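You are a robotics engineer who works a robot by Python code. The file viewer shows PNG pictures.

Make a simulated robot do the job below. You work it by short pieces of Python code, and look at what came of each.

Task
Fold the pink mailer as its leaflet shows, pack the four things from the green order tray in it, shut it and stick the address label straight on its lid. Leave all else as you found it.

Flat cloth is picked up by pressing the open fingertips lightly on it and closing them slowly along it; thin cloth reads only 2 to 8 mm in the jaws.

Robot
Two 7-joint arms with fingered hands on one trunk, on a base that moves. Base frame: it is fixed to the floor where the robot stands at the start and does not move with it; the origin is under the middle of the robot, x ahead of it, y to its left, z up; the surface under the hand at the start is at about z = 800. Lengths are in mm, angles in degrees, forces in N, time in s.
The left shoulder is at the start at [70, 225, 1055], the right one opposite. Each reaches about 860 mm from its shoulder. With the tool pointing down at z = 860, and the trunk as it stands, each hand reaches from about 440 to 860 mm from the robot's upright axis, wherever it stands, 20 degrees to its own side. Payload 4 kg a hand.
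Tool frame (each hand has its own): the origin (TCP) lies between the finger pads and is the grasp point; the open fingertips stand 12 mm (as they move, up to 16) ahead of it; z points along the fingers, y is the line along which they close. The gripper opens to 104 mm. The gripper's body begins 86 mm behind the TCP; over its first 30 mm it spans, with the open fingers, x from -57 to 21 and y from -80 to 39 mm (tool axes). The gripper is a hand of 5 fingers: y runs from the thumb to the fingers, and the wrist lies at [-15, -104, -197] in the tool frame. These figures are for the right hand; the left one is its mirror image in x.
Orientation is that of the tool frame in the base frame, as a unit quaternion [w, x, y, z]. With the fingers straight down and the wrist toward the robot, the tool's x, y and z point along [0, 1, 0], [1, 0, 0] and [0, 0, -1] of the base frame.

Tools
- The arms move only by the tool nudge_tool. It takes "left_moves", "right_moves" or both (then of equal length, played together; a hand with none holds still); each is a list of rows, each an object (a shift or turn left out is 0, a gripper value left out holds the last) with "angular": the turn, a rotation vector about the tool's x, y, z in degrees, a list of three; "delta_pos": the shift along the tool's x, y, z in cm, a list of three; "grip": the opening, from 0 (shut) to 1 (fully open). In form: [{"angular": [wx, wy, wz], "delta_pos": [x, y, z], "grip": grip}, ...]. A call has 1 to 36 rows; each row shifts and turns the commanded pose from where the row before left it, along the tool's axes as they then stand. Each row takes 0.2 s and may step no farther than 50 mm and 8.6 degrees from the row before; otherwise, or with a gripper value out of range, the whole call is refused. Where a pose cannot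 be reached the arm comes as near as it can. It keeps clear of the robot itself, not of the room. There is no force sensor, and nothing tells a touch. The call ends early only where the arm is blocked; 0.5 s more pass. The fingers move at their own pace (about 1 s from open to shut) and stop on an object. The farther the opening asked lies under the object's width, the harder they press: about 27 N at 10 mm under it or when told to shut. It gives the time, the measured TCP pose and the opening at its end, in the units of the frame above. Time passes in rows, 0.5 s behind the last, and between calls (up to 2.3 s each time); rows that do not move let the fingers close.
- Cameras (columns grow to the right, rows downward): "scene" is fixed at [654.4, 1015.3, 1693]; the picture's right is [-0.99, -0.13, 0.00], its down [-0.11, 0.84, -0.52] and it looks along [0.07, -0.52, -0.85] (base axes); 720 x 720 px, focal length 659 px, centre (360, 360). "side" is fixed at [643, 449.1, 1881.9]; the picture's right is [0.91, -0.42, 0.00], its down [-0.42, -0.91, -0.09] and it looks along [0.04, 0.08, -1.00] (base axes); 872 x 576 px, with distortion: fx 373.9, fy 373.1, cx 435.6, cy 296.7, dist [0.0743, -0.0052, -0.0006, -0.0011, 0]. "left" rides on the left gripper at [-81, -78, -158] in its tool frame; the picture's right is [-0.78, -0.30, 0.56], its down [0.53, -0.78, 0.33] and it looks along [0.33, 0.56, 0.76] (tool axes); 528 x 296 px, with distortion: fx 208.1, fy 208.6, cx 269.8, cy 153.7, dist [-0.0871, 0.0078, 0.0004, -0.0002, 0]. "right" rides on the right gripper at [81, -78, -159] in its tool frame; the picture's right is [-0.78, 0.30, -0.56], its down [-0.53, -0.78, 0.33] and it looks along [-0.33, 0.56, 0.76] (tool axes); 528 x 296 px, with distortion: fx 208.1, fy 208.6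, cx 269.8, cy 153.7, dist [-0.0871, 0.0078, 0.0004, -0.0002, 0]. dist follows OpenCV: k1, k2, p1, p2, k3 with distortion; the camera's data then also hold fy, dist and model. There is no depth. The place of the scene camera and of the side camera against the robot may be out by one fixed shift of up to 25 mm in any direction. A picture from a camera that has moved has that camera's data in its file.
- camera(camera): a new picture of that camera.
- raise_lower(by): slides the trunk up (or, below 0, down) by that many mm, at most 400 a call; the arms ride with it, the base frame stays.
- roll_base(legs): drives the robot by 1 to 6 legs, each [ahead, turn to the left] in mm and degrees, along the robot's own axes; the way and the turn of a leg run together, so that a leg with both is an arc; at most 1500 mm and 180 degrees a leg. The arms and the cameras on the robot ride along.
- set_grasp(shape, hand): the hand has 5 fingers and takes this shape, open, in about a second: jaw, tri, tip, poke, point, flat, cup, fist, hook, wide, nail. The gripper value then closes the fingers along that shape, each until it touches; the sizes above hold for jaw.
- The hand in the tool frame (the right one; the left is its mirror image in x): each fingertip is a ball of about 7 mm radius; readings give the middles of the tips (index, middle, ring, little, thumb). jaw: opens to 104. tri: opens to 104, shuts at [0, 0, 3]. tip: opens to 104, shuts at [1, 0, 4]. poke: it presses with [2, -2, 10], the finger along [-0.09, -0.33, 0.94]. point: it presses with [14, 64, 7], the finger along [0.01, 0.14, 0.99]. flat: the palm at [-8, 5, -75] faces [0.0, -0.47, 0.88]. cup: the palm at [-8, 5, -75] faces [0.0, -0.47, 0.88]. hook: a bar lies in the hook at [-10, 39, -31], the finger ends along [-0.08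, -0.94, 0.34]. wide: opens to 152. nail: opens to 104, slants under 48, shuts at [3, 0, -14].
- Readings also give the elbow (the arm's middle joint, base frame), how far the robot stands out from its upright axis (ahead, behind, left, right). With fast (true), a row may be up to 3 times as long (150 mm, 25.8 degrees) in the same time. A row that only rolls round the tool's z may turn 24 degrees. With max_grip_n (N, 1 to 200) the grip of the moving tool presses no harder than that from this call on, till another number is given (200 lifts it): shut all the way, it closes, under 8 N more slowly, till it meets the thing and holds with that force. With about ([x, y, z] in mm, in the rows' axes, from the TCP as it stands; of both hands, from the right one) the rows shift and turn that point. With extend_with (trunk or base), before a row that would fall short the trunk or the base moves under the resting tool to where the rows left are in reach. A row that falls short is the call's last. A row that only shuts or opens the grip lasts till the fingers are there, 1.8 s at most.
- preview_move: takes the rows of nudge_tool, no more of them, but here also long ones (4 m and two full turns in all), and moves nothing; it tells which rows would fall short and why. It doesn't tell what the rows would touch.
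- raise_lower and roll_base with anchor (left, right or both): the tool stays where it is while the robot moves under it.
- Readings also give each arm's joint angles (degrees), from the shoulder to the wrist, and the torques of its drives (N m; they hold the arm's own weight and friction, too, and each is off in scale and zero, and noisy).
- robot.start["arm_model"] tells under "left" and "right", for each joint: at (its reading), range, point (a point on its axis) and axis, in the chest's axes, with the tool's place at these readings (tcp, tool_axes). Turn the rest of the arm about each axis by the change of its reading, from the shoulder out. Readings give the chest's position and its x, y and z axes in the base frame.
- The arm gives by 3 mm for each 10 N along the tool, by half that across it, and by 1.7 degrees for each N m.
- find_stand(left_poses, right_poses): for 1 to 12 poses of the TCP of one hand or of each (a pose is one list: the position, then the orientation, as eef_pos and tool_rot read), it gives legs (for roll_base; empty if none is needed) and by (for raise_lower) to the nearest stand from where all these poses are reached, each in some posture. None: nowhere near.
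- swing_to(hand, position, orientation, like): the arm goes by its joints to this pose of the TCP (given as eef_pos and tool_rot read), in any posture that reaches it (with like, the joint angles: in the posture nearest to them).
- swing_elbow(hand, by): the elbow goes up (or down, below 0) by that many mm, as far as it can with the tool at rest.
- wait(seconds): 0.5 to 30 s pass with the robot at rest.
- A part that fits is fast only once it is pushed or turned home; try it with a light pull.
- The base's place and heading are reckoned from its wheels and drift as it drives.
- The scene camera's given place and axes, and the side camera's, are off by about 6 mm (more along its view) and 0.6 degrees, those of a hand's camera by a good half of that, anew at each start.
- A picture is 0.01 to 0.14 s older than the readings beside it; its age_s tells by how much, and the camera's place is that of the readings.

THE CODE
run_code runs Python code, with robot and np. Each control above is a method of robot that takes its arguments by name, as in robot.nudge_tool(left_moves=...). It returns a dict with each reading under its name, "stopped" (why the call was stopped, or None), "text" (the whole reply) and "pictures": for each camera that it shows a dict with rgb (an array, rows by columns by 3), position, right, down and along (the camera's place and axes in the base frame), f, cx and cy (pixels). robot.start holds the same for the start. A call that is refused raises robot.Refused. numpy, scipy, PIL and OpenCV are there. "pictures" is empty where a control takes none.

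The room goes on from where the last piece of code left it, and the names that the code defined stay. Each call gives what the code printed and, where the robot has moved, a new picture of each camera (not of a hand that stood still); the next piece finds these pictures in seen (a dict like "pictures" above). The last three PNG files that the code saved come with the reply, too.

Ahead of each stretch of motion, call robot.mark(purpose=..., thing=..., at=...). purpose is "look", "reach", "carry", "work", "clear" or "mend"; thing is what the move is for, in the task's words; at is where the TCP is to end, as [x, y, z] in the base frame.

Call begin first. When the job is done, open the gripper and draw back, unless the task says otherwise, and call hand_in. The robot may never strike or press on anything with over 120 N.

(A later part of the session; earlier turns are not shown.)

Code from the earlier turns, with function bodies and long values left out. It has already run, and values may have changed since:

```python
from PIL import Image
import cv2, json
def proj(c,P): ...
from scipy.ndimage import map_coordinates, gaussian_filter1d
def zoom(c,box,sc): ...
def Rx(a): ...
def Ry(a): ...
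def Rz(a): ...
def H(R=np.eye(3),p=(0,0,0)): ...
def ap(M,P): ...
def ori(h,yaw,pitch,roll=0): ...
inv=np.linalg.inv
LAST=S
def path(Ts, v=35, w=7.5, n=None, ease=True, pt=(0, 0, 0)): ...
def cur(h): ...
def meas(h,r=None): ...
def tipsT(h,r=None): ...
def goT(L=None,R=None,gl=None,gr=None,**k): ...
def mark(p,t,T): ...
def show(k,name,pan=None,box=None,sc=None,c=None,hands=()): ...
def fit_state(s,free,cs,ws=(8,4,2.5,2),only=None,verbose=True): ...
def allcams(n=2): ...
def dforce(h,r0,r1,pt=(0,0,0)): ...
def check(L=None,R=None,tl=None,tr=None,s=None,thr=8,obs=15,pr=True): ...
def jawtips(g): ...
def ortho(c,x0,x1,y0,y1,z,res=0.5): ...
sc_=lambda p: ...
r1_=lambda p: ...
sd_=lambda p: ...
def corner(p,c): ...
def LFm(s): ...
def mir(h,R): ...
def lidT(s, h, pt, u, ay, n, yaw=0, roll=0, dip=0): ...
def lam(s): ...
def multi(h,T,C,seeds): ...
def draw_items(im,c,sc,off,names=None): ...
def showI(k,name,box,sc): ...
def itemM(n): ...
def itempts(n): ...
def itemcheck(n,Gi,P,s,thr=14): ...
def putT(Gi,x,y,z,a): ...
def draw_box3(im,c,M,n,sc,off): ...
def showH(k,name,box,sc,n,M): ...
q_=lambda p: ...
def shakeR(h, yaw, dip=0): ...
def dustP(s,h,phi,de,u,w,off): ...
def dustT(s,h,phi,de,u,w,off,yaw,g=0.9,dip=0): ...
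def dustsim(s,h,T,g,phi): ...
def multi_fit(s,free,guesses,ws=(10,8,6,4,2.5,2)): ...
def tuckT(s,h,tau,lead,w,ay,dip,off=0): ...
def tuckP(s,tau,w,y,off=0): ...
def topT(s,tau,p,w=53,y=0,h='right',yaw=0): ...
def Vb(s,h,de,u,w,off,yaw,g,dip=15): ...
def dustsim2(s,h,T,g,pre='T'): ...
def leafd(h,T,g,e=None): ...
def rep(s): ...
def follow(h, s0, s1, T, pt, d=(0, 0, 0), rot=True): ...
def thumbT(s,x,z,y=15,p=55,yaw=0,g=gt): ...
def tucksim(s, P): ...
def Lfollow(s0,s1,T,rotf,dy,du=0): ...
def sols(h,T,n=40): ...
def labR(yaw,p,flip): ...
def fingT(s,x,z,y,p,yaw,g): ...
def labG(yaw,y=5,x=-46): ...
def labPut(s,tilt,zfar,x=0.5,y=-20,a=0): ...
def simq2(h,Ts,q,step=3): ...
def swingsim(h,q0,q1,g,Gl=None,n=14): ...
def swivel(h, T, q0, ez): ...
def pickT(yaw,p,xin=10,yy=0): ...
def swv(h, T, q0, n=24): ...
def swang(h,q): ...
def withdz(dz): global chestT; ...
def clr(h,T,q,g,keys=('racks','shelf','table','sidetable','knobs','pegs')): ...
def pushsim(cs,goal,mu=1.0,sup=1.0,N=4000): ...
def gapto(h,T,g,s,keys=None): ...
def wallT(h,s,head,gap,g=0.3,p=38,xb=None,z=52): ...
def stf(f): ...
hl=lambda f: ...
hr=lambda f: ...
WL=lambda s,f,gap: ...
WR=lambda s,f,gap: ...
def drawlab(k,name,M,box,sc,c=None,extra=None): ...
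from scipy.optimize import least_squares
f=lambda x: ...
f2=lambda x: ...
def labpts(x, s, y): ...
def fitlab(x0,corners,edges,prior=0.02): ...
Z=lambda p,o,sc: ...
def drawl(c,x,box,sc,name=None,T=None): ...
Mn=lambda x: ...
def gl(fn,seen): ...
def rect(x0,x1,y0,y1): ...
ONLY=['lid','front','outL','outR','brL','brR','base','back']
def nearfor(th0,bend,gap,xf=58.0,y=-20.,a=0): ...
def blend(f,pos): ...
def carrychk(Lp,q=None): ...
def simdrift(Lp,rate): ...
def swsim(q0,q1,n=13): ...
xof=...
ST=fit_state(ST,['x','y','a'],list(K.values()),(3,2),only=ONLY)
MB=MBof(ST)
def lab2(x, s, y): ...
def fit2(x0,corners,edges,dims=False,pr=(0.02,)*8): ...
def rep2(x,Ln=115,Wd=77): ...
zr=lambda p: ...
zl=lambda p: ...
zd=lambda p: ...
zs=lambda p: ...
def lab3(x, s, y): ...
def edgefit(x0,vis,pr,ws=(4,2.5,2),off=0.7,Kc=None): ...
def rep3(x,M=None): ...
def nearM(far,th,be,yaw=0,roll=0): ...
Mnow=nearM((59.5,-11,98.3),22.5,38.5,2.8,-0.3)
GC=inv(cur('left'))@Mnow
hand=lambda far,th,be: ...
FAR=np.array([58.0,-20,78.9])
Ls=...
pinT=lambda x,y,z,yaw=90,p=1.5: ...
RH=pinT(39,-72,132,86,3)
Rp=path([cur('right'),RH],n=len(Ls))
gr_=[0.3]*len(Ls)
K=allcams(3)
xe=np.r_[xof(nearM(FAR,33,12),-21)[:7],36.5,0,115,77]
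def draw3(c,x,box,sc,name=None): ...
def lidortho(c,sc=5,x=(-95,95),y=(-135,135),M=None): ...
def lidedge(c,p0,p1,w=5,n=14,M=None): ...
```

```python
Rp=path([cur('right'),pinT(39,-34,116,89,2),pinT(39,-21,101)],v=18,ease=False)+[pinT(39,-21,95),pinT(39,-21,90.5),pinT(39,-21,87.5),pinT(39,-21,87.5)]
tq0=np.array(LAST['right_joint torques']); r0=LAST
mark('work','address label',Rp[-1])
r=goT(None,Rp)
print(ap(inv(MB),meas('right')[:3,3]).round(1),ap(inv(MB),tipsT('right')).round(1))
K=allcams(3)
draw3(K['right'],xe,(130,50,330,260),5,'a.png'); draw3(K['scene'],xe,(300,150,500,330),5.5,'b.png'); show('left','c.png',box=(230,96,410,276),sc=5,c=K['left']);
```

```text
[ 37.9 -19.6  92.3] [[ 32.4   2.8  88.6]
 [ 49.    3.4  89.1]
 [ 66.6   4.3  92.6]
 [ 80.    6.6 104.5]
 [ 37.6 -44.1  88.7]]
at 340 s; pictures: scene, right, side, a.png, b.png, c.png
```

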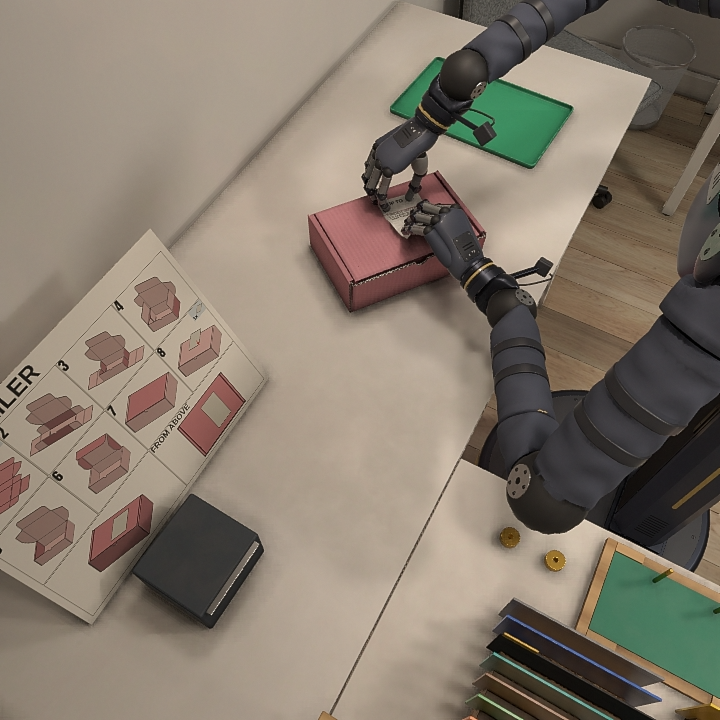

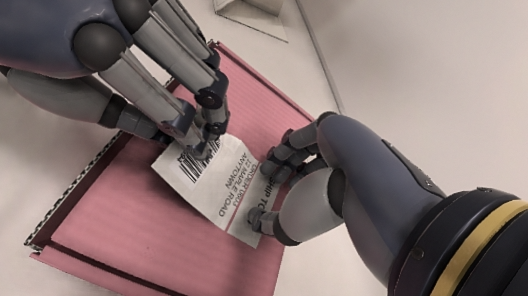

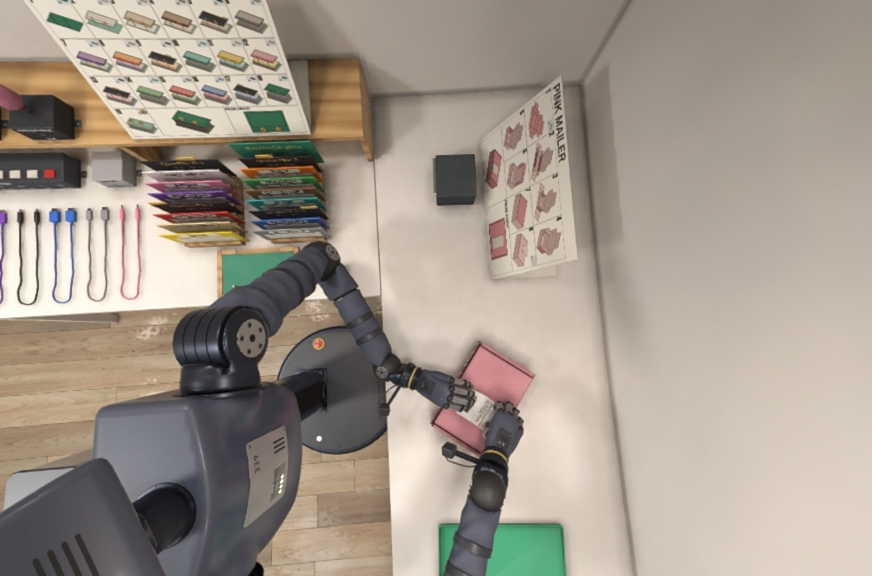

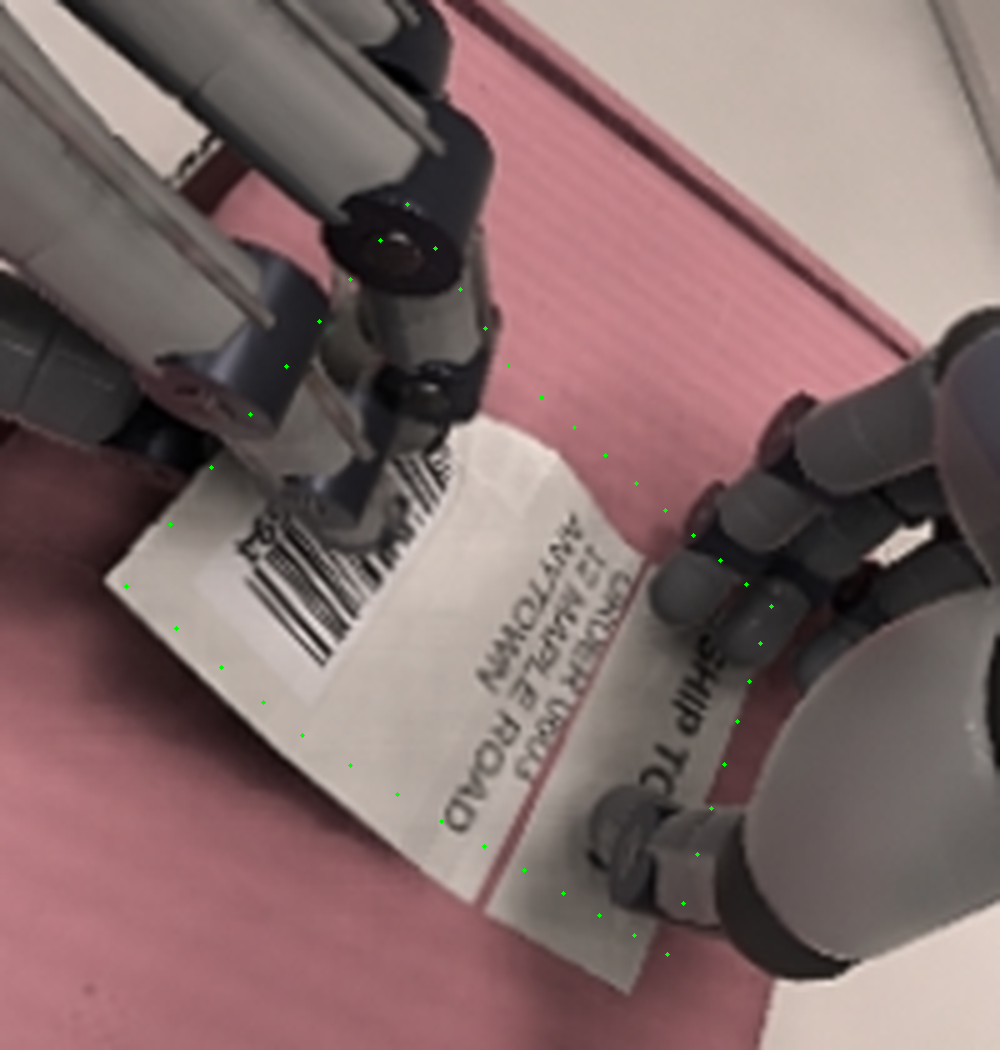

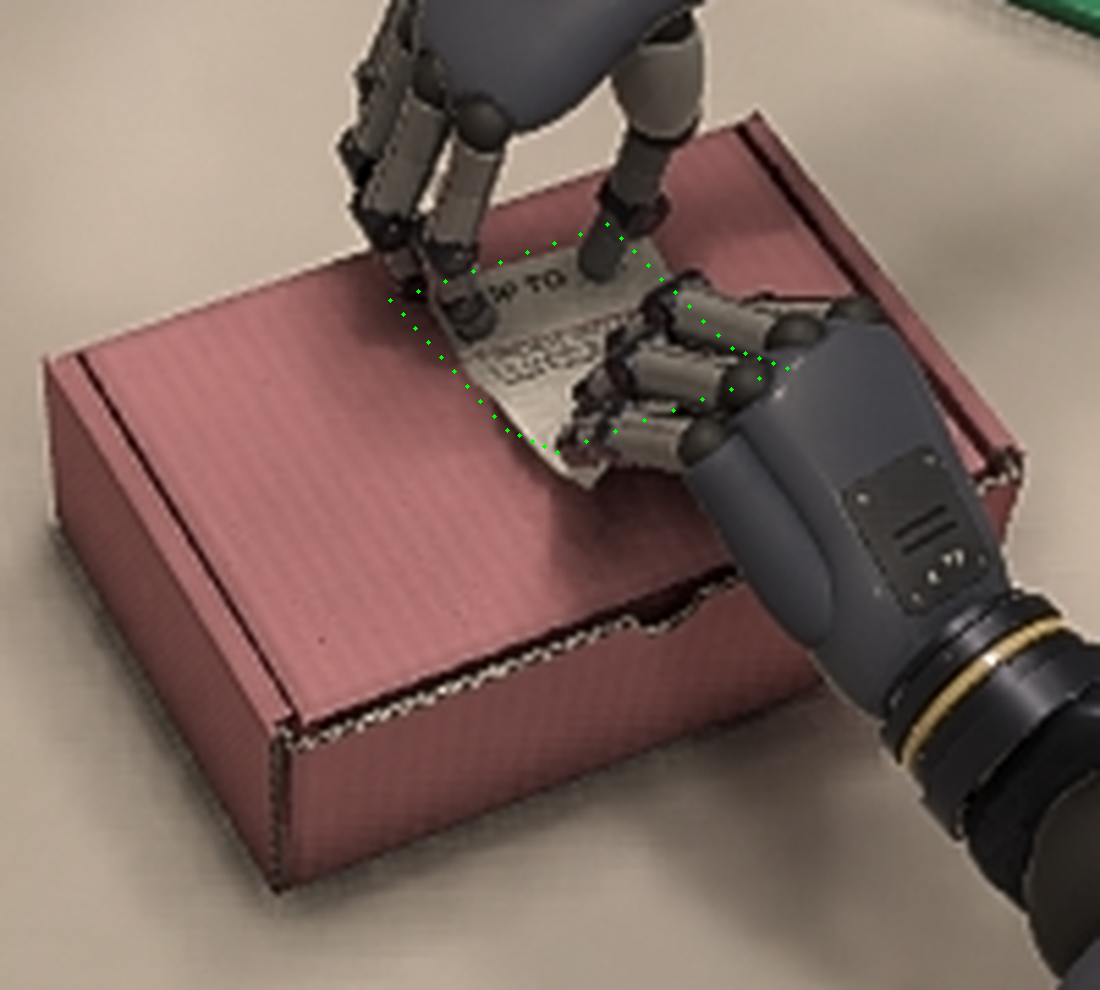

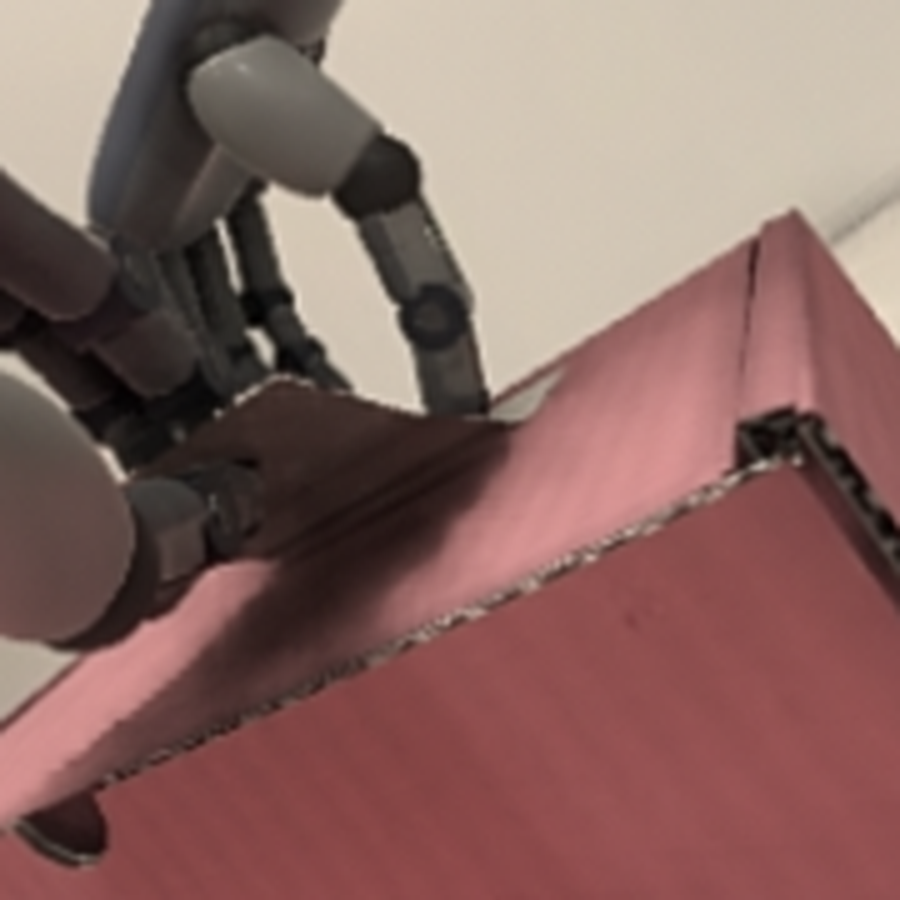

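```python
ST2=fit_state(ST,['x','y','a','lid'],[K['scene'],K['side'],K['right']],(3,2),only=ONLY); print(lam(ST2))
for k in ('scene','side','right'): fit_state(ST2,['x','y','a'],[K[k]],(3,2),only=ONLY)
def grid(im,sc,x,y):
    im=im.copy()
    for gx in range(-80,81,20):
        r_=int((x[1]-gx)*sc); cv2.line(im,(0,r_),(12,r_),(0,255,0),1); cv2.putText(im,str(gx),(14,r_+4),0,0.4,(0,255,0),1)
    for gy in range(-120,121,20):
        c_=int((y[1]-gy)*sc); cv2.line(im,(c_,0),(c_,12),(0,255,0),1); cv2.putText(im,str(gy),(c_-10,24),0,0.4,(0,255,0),1)
    cv2.rectangle(im,(int((y[1]-18.5)*sc),int((x[1]-58)*sc)),(int((y[1]+58.5)*sc),int((x[1]+57)*sc)),(0,200,255),1); return im
xr,yr=(-70,95),(-135,60)
Image.fromarray(grid(lidortho(K['right'],6,xr,yr),6,xr,yr)).save('a.png'); Image.fromarray(grid(lidortho(K['scene'],6,xr,yr),6,xr,yr)).save('b.png'); Image.fromarray(grid(lidortho(K['side'],6,xr,yr),6,xr,yr)).save('c.png')
print(dforce('right',r0,LAST), LAST['left_gripper_width'],LAST['left_fingertips'])
```

```text
{'x': (264.2, 0.1), 'y': (1.7, 0.1), 'a': (-35.4, 0.1), 'lid': (90.4, 0.2)} n [299, 175, 97] med 0.25
-0.8311458088444681
{'x': (264.3, 0.2), 'y': (1.7, 0.2), 'a': (-35.2, 0.1)} n [299] med 0.25
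{'x': (265.0, 0.3), 'y': (0.7, 0.4), 'a': (-35.5, 0.2)} n [173] med 0.3
{'x': (263.7, 0.2), 'y': (1.5, 0.4), 'a': (-35.3, 0.2)} n [93] med 0.36
(array([-0.8,  0. , -4.8]), array([ 1.11, -0.51, -0.54,  0.1 , -0.03,  0.  , -0.  ])) 1.7 [[-5.7, 3.0, 3.0], [9.8, 4.9, 2.7], [27.4, 1.3, 0.2], [42.7, 3.0, -12.1], [-0.5, -7.1, 2.5]]
at 340 s; pictures: a.png, b.png, c.png
```

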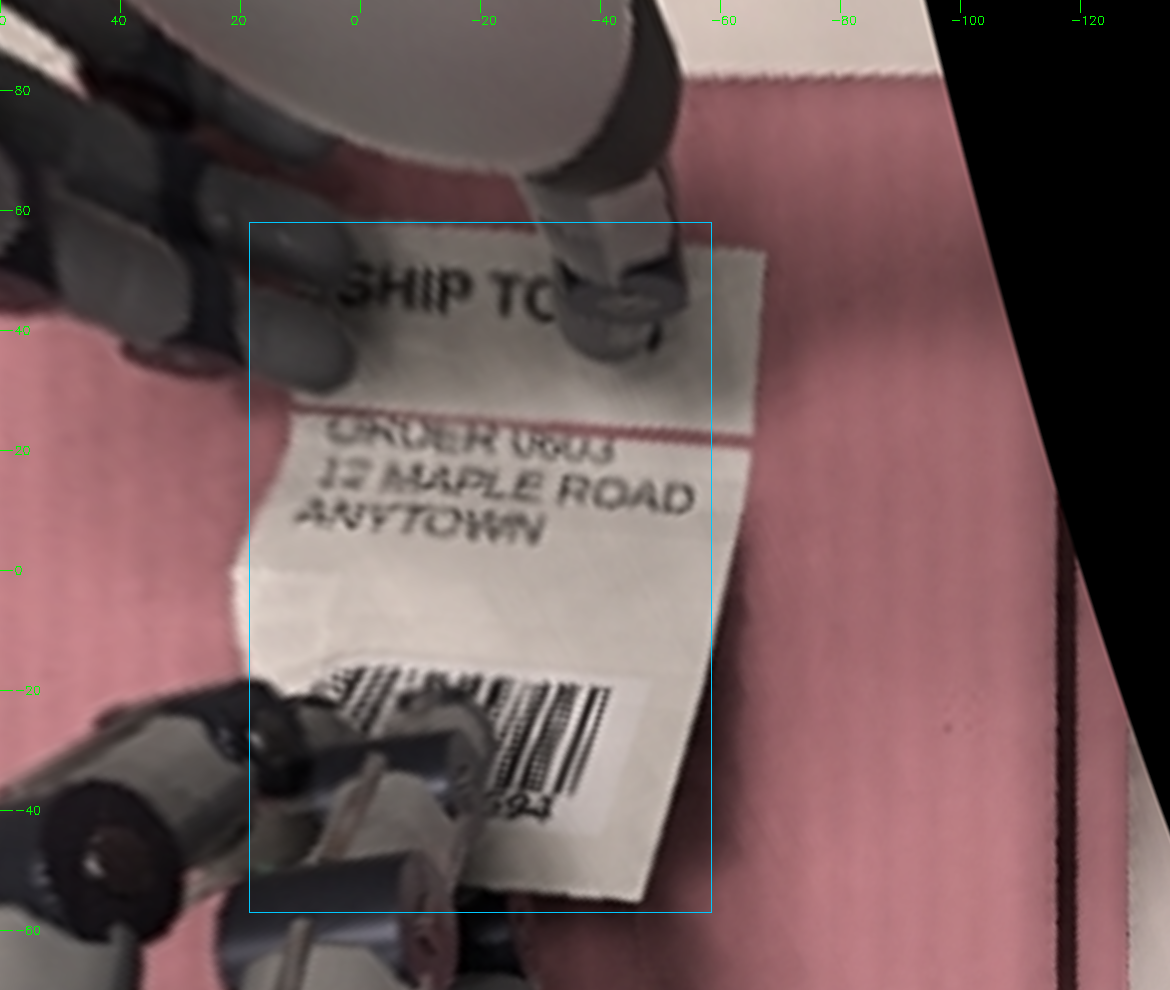

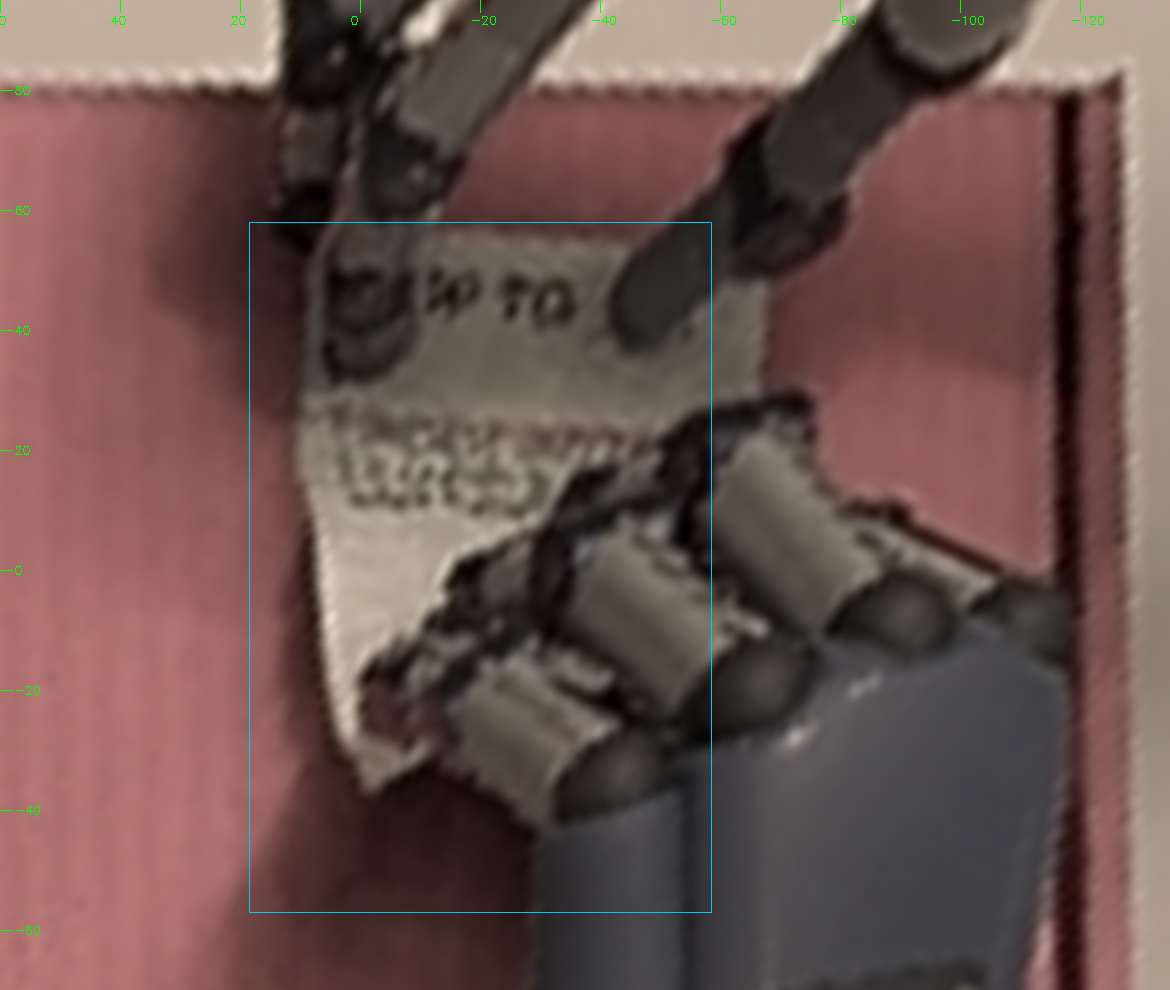

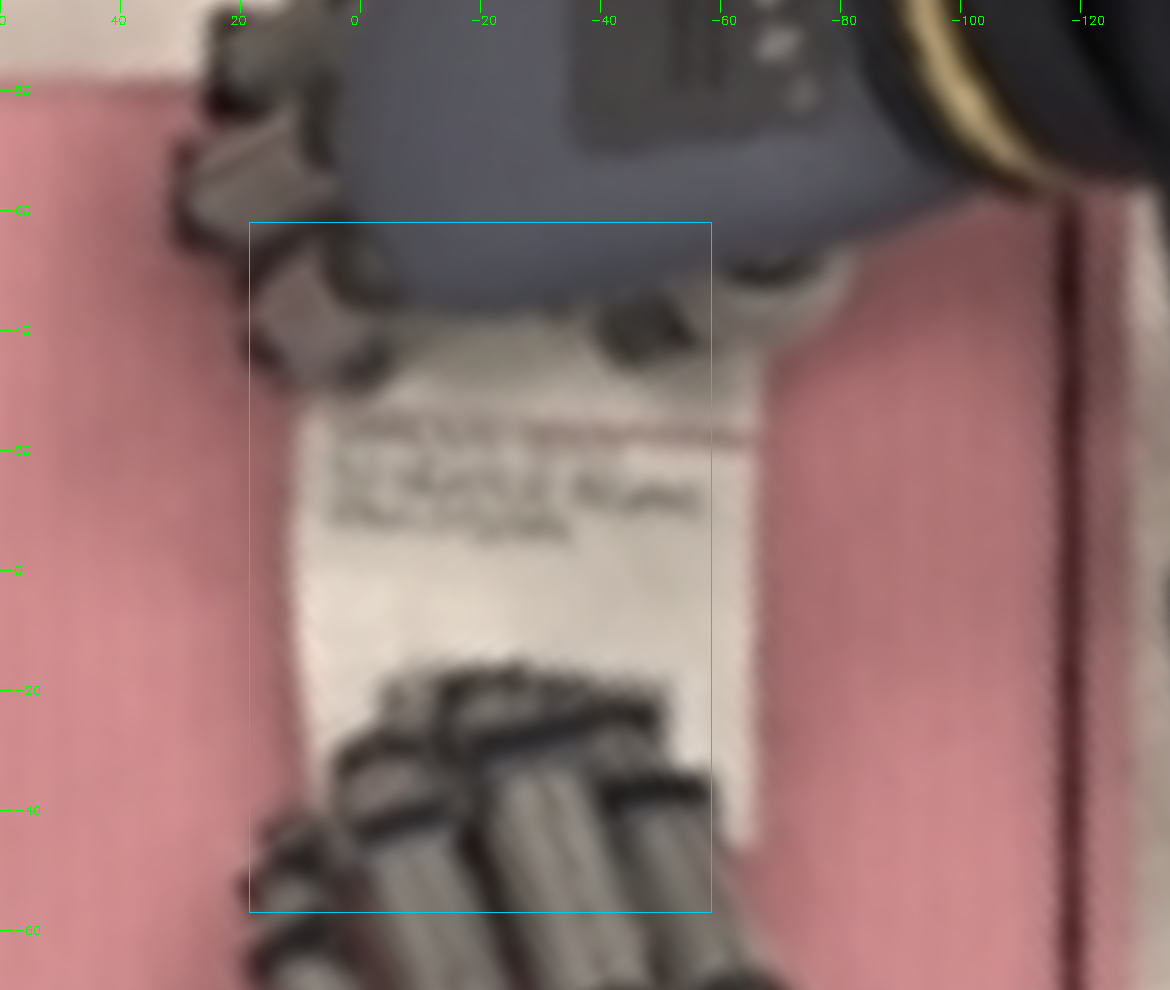

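```python
Rp=[pinT(39,-21,92),pinT(39,-21,99),pinT(39,-22,106)]
mark('mend','address label',Rp[-1])
r=goT(None,Rp); K=allcams(3)
Image.fromarray(grid(lidortho(K['right'],6,xr,yr),6,xr,yr)).save('a.png'); Image.fromarray(grid(lidortho(K['scene'],6,xr,yr),6,xr,yr)).save('b.png'); show('left','c.png',box=(240,136,380,246),sc=8,c=K['left']);
```

```text
at 341 s; pictures: scene, right, side, a.png, b.png, c.png
```

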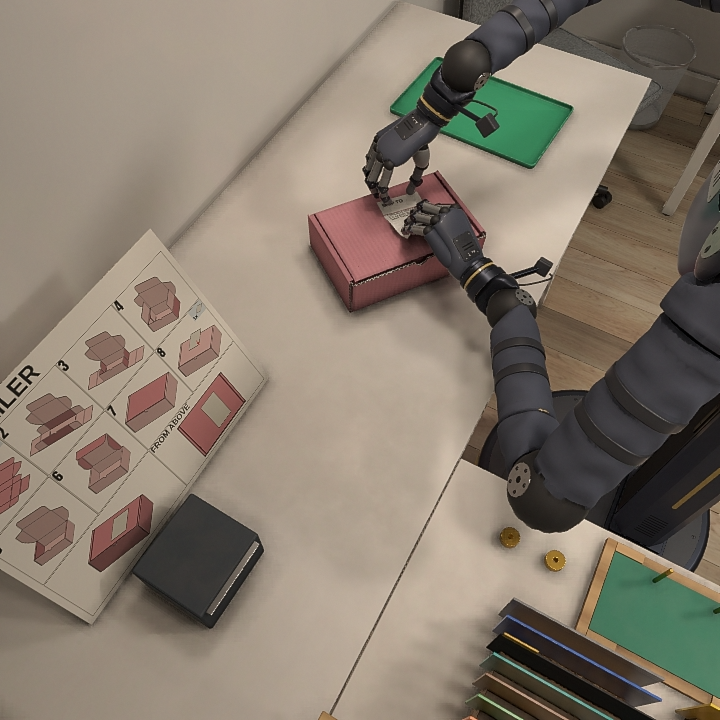

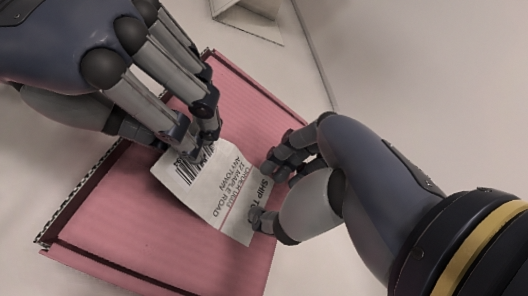

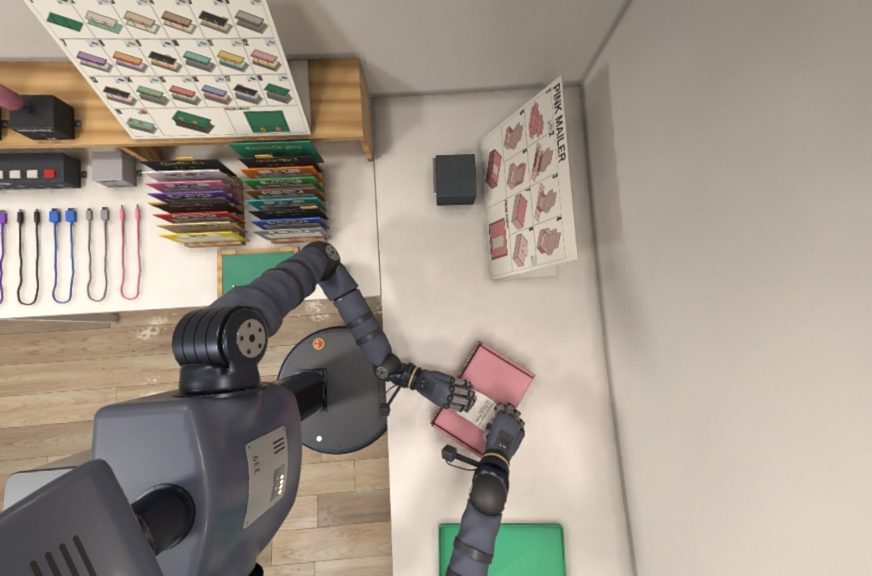

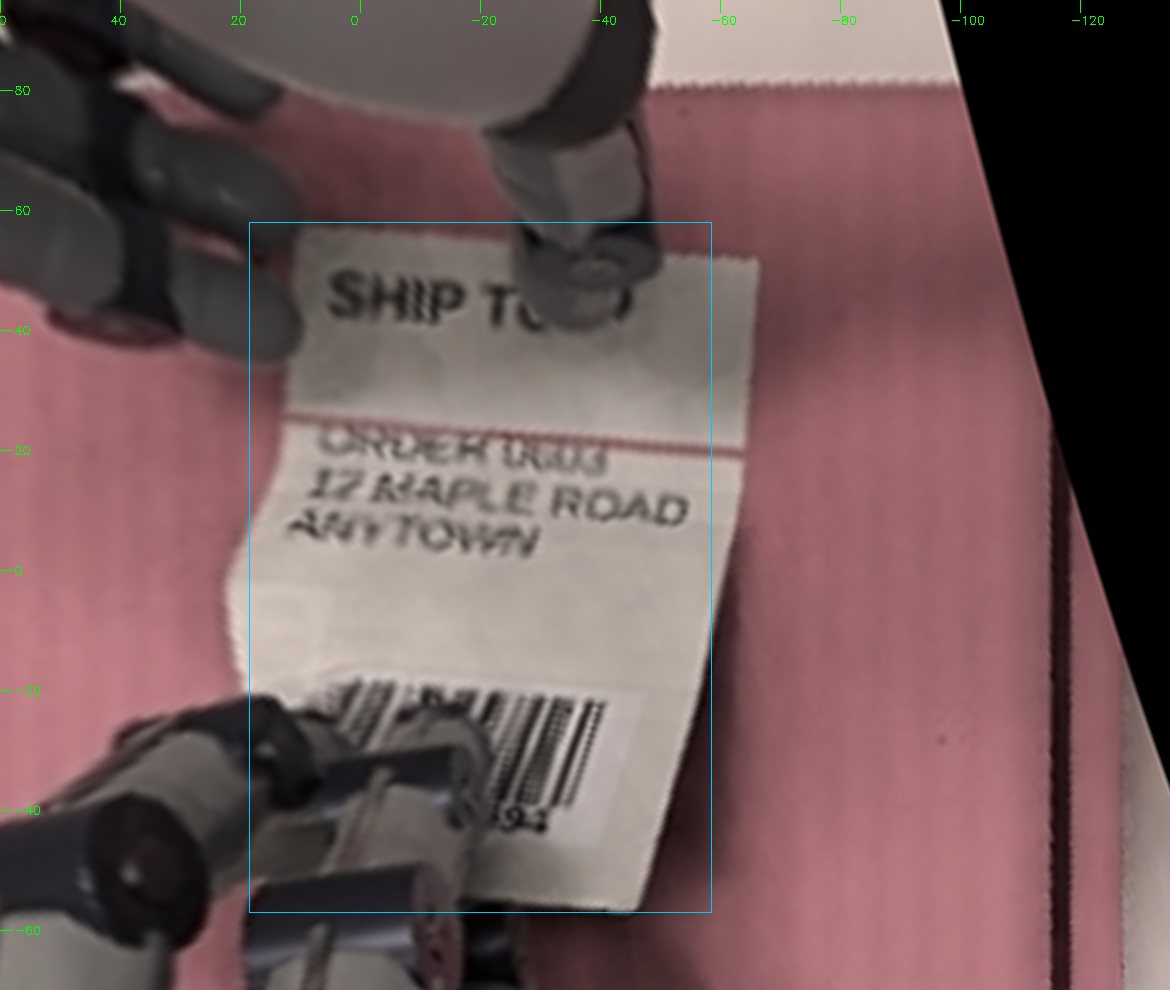

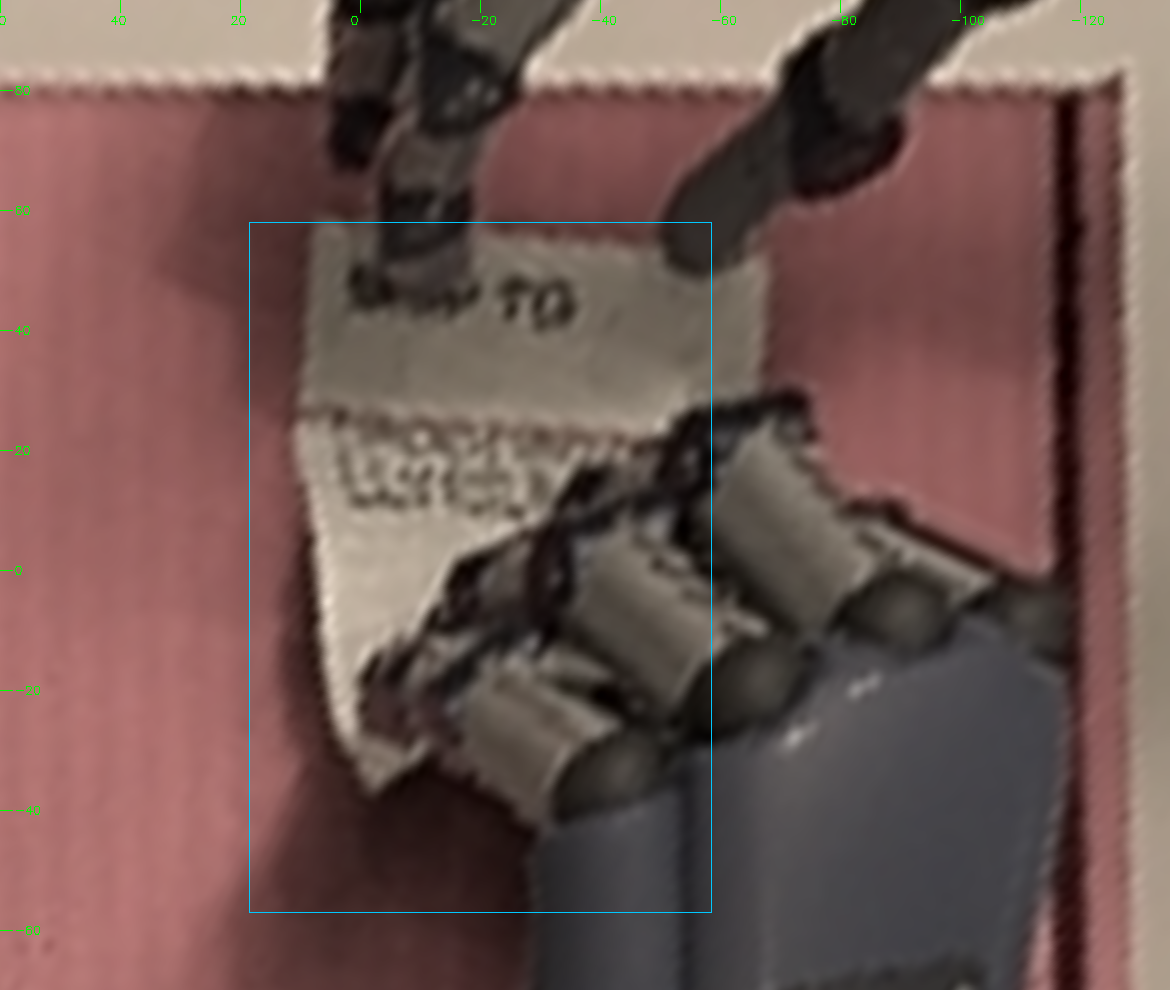

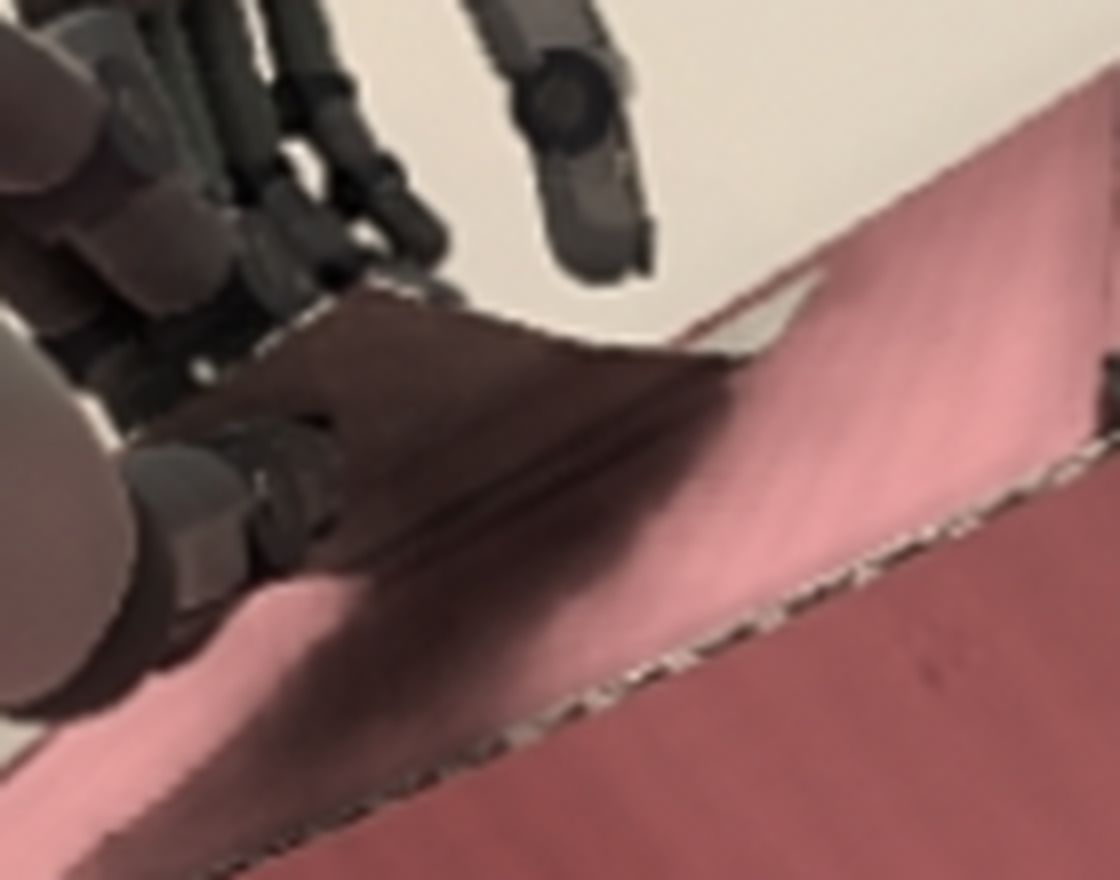

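```python
for k in ('right','scene','side'):
    c=K[k]; print(k)
    if k=='right':
        print(' far',lidedge(c,(56.8,6),(55,-20),2.5),lidedge(c,(52.9,-53),(51.9,-64),2.5,6),np.degrees(np.arctan2(-1.8,26)),np.degrees(np.arctan2(-1,11)))
        print(' right',lidedge(c,(24,-64.3),(49,-66.3),2.5),np.degrees(np.arctan2(-2,25)))
        print(' hinge',lidedge(c,(81,-52),(81,-95),3),'slot',lidedge(c,(-50,-115),(10,-115),1.8))
    if k=='scene':
        print(' far',lidedge(c,(56.3,-22),(54.3,-48),2.5),np.degrees(np.arctan2(-2,26)),' left',lidedge(c,(29,10),(54,8),2.5),' hinge',lidedge(c,(81.5,20),(81.5,110),3))
# seam line: darkest/pinkest ridge
def ridge(c,ys,x0,w=5):
    lab=cv2.cvtColor(c['rgb'],cv2.COLOR_RGB2LAB).astype(float); out=[]
    for y in ys:
        xs=np.arange(x0(y)-w,x0(y)+w,0.1); pr_=0
        for dy in (-2,-1,0,1,2):
            uv=proj(c,ap(MB,np.c_[xs,np.full_like(xs,y+dy),79-(80-xs)*0.0125])); pr_=pr_+map_coordinates(lab[...,1],[uv[:,1],uv[:,0]],order=3)
        out.append(xs[gaussian_filter1d(pr_,5).argmax()])
    p=np.polyfit(ys,out,1); return round(np.degrees(np.arctan(p[0])),2),round(np.polyval(p,-27),1),round(float(np.std(out-np.polyval(p,ys))),2)
for k,ys in (('right',np.arange(-58,8,3.)),('scene',np.arange(-42,6,3.)),('side',np.arange(-58,6,3.))): print(k,'seam',ridge(K[k],ys,lambda y:24+0.07*(y+27)))
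Image.fromarray(zoom(K['right'],(140,125,290,255),7.5)).save('a.png')
```

```text
right
 far ([56.3, -7.0], -0.46, 0.07) ([52.3, -58.5], 1.41, 0.02) -3.9603118304583846 -5.194428907734806
 right ([36.5, -65.3], 0.04, 0.05) -4.573921259900861
 hinge ([81.1, -73.5], 0.4, 0.07) slot ([-20.0, -115.1], -0.08, 0.04)
scene
 far ([55.0, -35.0], -0.53, 0.13) -4.398705354995532  left ([41.5, 9.0], 0.48, 0.1)  hinge ([81.0, 65.0], -0.11, 0.12)
side
right seam (np.float64(4.45), np.float64(22.2), 0.05)
scene seam (np.float64(4.62), np.float64(23.1), 0.4)
side seam (np.float64(4.62), np.float64(23.7), 0.41)
at 341 s; pictures: a.png
```

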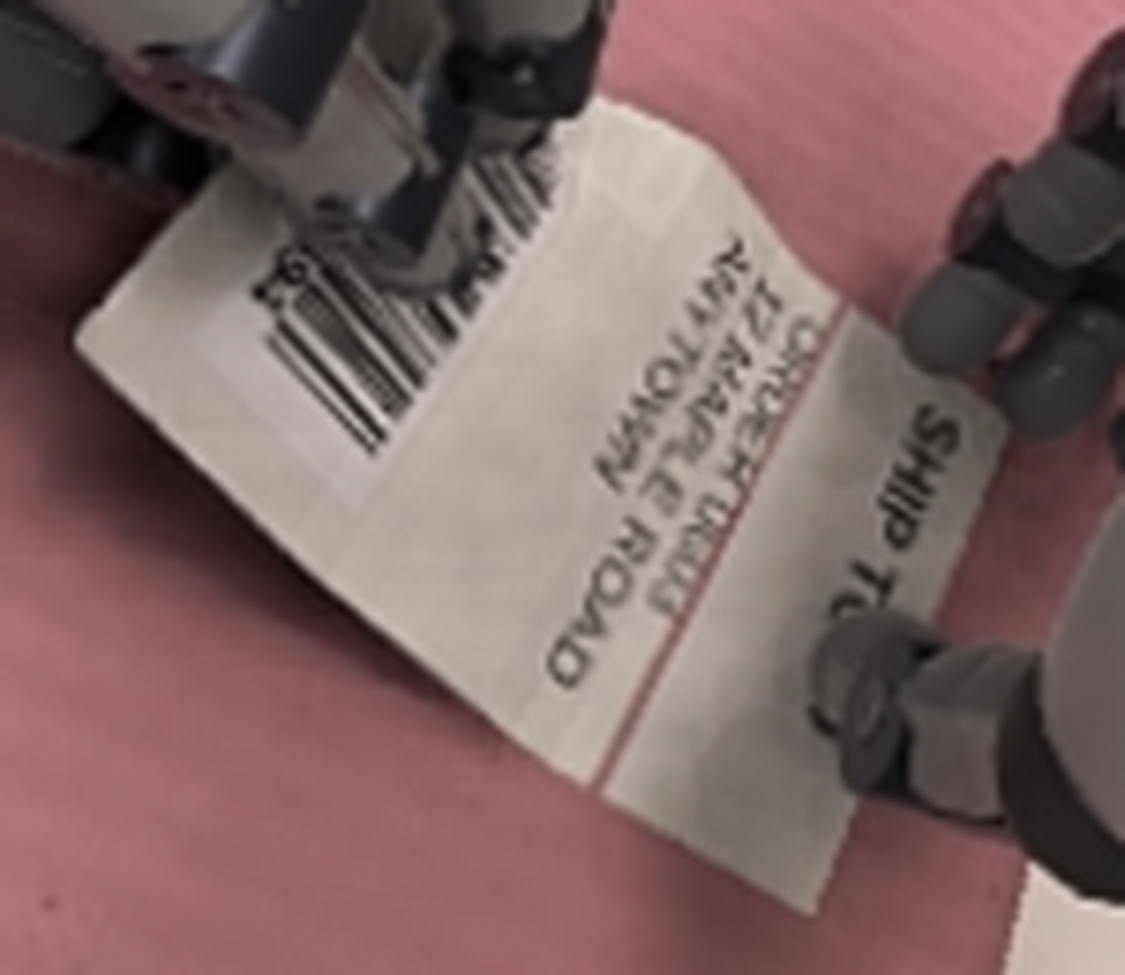

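```python
print(ap(inv(MB),meas('right')[:3,3]).round(1),ap(inv(MB),meas('left')[:3,3]).round(1),ap(inv(MB),cur('left')[:3,3]).round(1))
SE=MB@H(Rz(-4.5),(23,-27,79)); LP0=cur('left')
peel=lambda ph,d=0,el=72:SE@H(np.eye(3),d*np.array([-np.cos(np.radians(el)),0,np.sin(np.radians(el))]))@H(Ry(ph))@inv(SE)@LP0
Rp=[pinT(41,-25,105),pinT(42,-28,103),pinT(42,-29,100),pinT(42,-29,96),pinT(42,-29,92),pinT(42,-29,88.5)]
Lp=[LP0]*3+[peel(p) for p in (2,6,11,16,21,24)]+[peel(25,2),peel(25,4)]
print(ap(inv(MB)@Rp[-1],jawtips(1)).round(1)); print(ap(inv(MB),Lp[-1][:3,3]).round(1))
check(Lp+[peel(25,25)],Rp,tl=jawtips(0),tr=jawtips(1),s=ST,thr=-5,obs=15)
```

```text
[ 38.3 -20.8 106.9] [-36.3 -23.9 110.1] [-36.8 -24.9 110.2]
[[ 36.   30.1  87. ]
 [ 53.   30.1  86. ]
 [ 70.   31.   90.1]
 [ 85.   27.5 109. ]
 [ 42.  -88.9  84.9]]
[-19.3 -26.2 136.4]
7  LR M2/palm:27
8  LR M2/palm:22
9  LR M2/palm:20
10  LR M2/palm:21
11  LR M2/palm:25
end q {'left': [31, 37, -68, 125, 159, 56, -121], 'right': [77, 29, -102, 91, 68, -35, 16]}
at 341 s; pictures: none, as the robot has not moved
```

```python
def peel(ph,d=0,el=72,k=0.55):
    A_=SE@H(np.eye(3),d*np.array([-np.cos(np.radians(el)),0,np.sin(np.radians(el))]))@H(Ry(ph))@inv(SE)@LP0; B_=SE@H(Ry(ph*k))@inv(SE)@LP0
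    return H(B_[:3,:3],A_[:3,3])
Rp=[pinT(41,-25,105,90,1.2),pinT(43,-28,103,90,0.9)]+[pinT(44,-29,z,90,0.8) for z in (100,96,92,88.5)]
Lp=[LP0]*4+[peel(p) for p in (3,8,14,20,24)]+[peel(25,1.5),peel(25,3.5)]
check(Lp+[peel(25,25)],Rp,tl=jawtips(0),tr=jawtips(1),s=ST,thr=-5,obs=15)
r0=LAST; mark('mend','address label',Lp[-1])
r=goT(Lp,Rp,gr=1.0)
def st():
    print('L cmd',ap(inv(MB),cur('left')[:3,3]).round(1),'meas',ap(inv(MB),meas('left')[:3,3]).round(1),'R cmd',ap(inv(MB),cur('right')[:3,3]).round(1),'meas',ap(inv(MB),meas('right')[:3,3]).round(1),LAST['left_gripper_width'],LAST['left_fingertips'],LAST['left_joint torques'])
def pics():
    global K; K=allcams(3)
    show('right','a.png',box=(120,90,320,280),sc=5.5,c=K['right']); show('scene','b.png',box=(340,160,480,290),sc=7.5,c=K['scene']); show('left','c.png',box=(240,136,400,276),sc=7,c=K['left'])
st(); pics()
```

```text
8  LR M2/palm:29
9  LR M2/palm:28
10  LR M2/palm:28
end q {'left': [23, 38, -66, 121, 138, 47, -107], 'right': [77, 29, -102, 90, 69, -35, 15]}
L cmd [-19.1 -26.2 135.9] meas [-19.  -25.3 134. ] R cmd [ 44.  -29.   88.5] meas [ 43.3 -29.1  88.5] 2.1 [[-5.7, 3.0, 3.0], [11.1, 4.9, 2.3], [27.4, 1.3, 0.2], [42.7, 3.0, -12.1], [-0.5, -7.1, 2.5]] [12.66, 2.57, 5.66, 6.68, -1.23, 0.01, -0.1]
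at 349 s; pictures: scene, right, left, side, a.png, b.png, c.png
```

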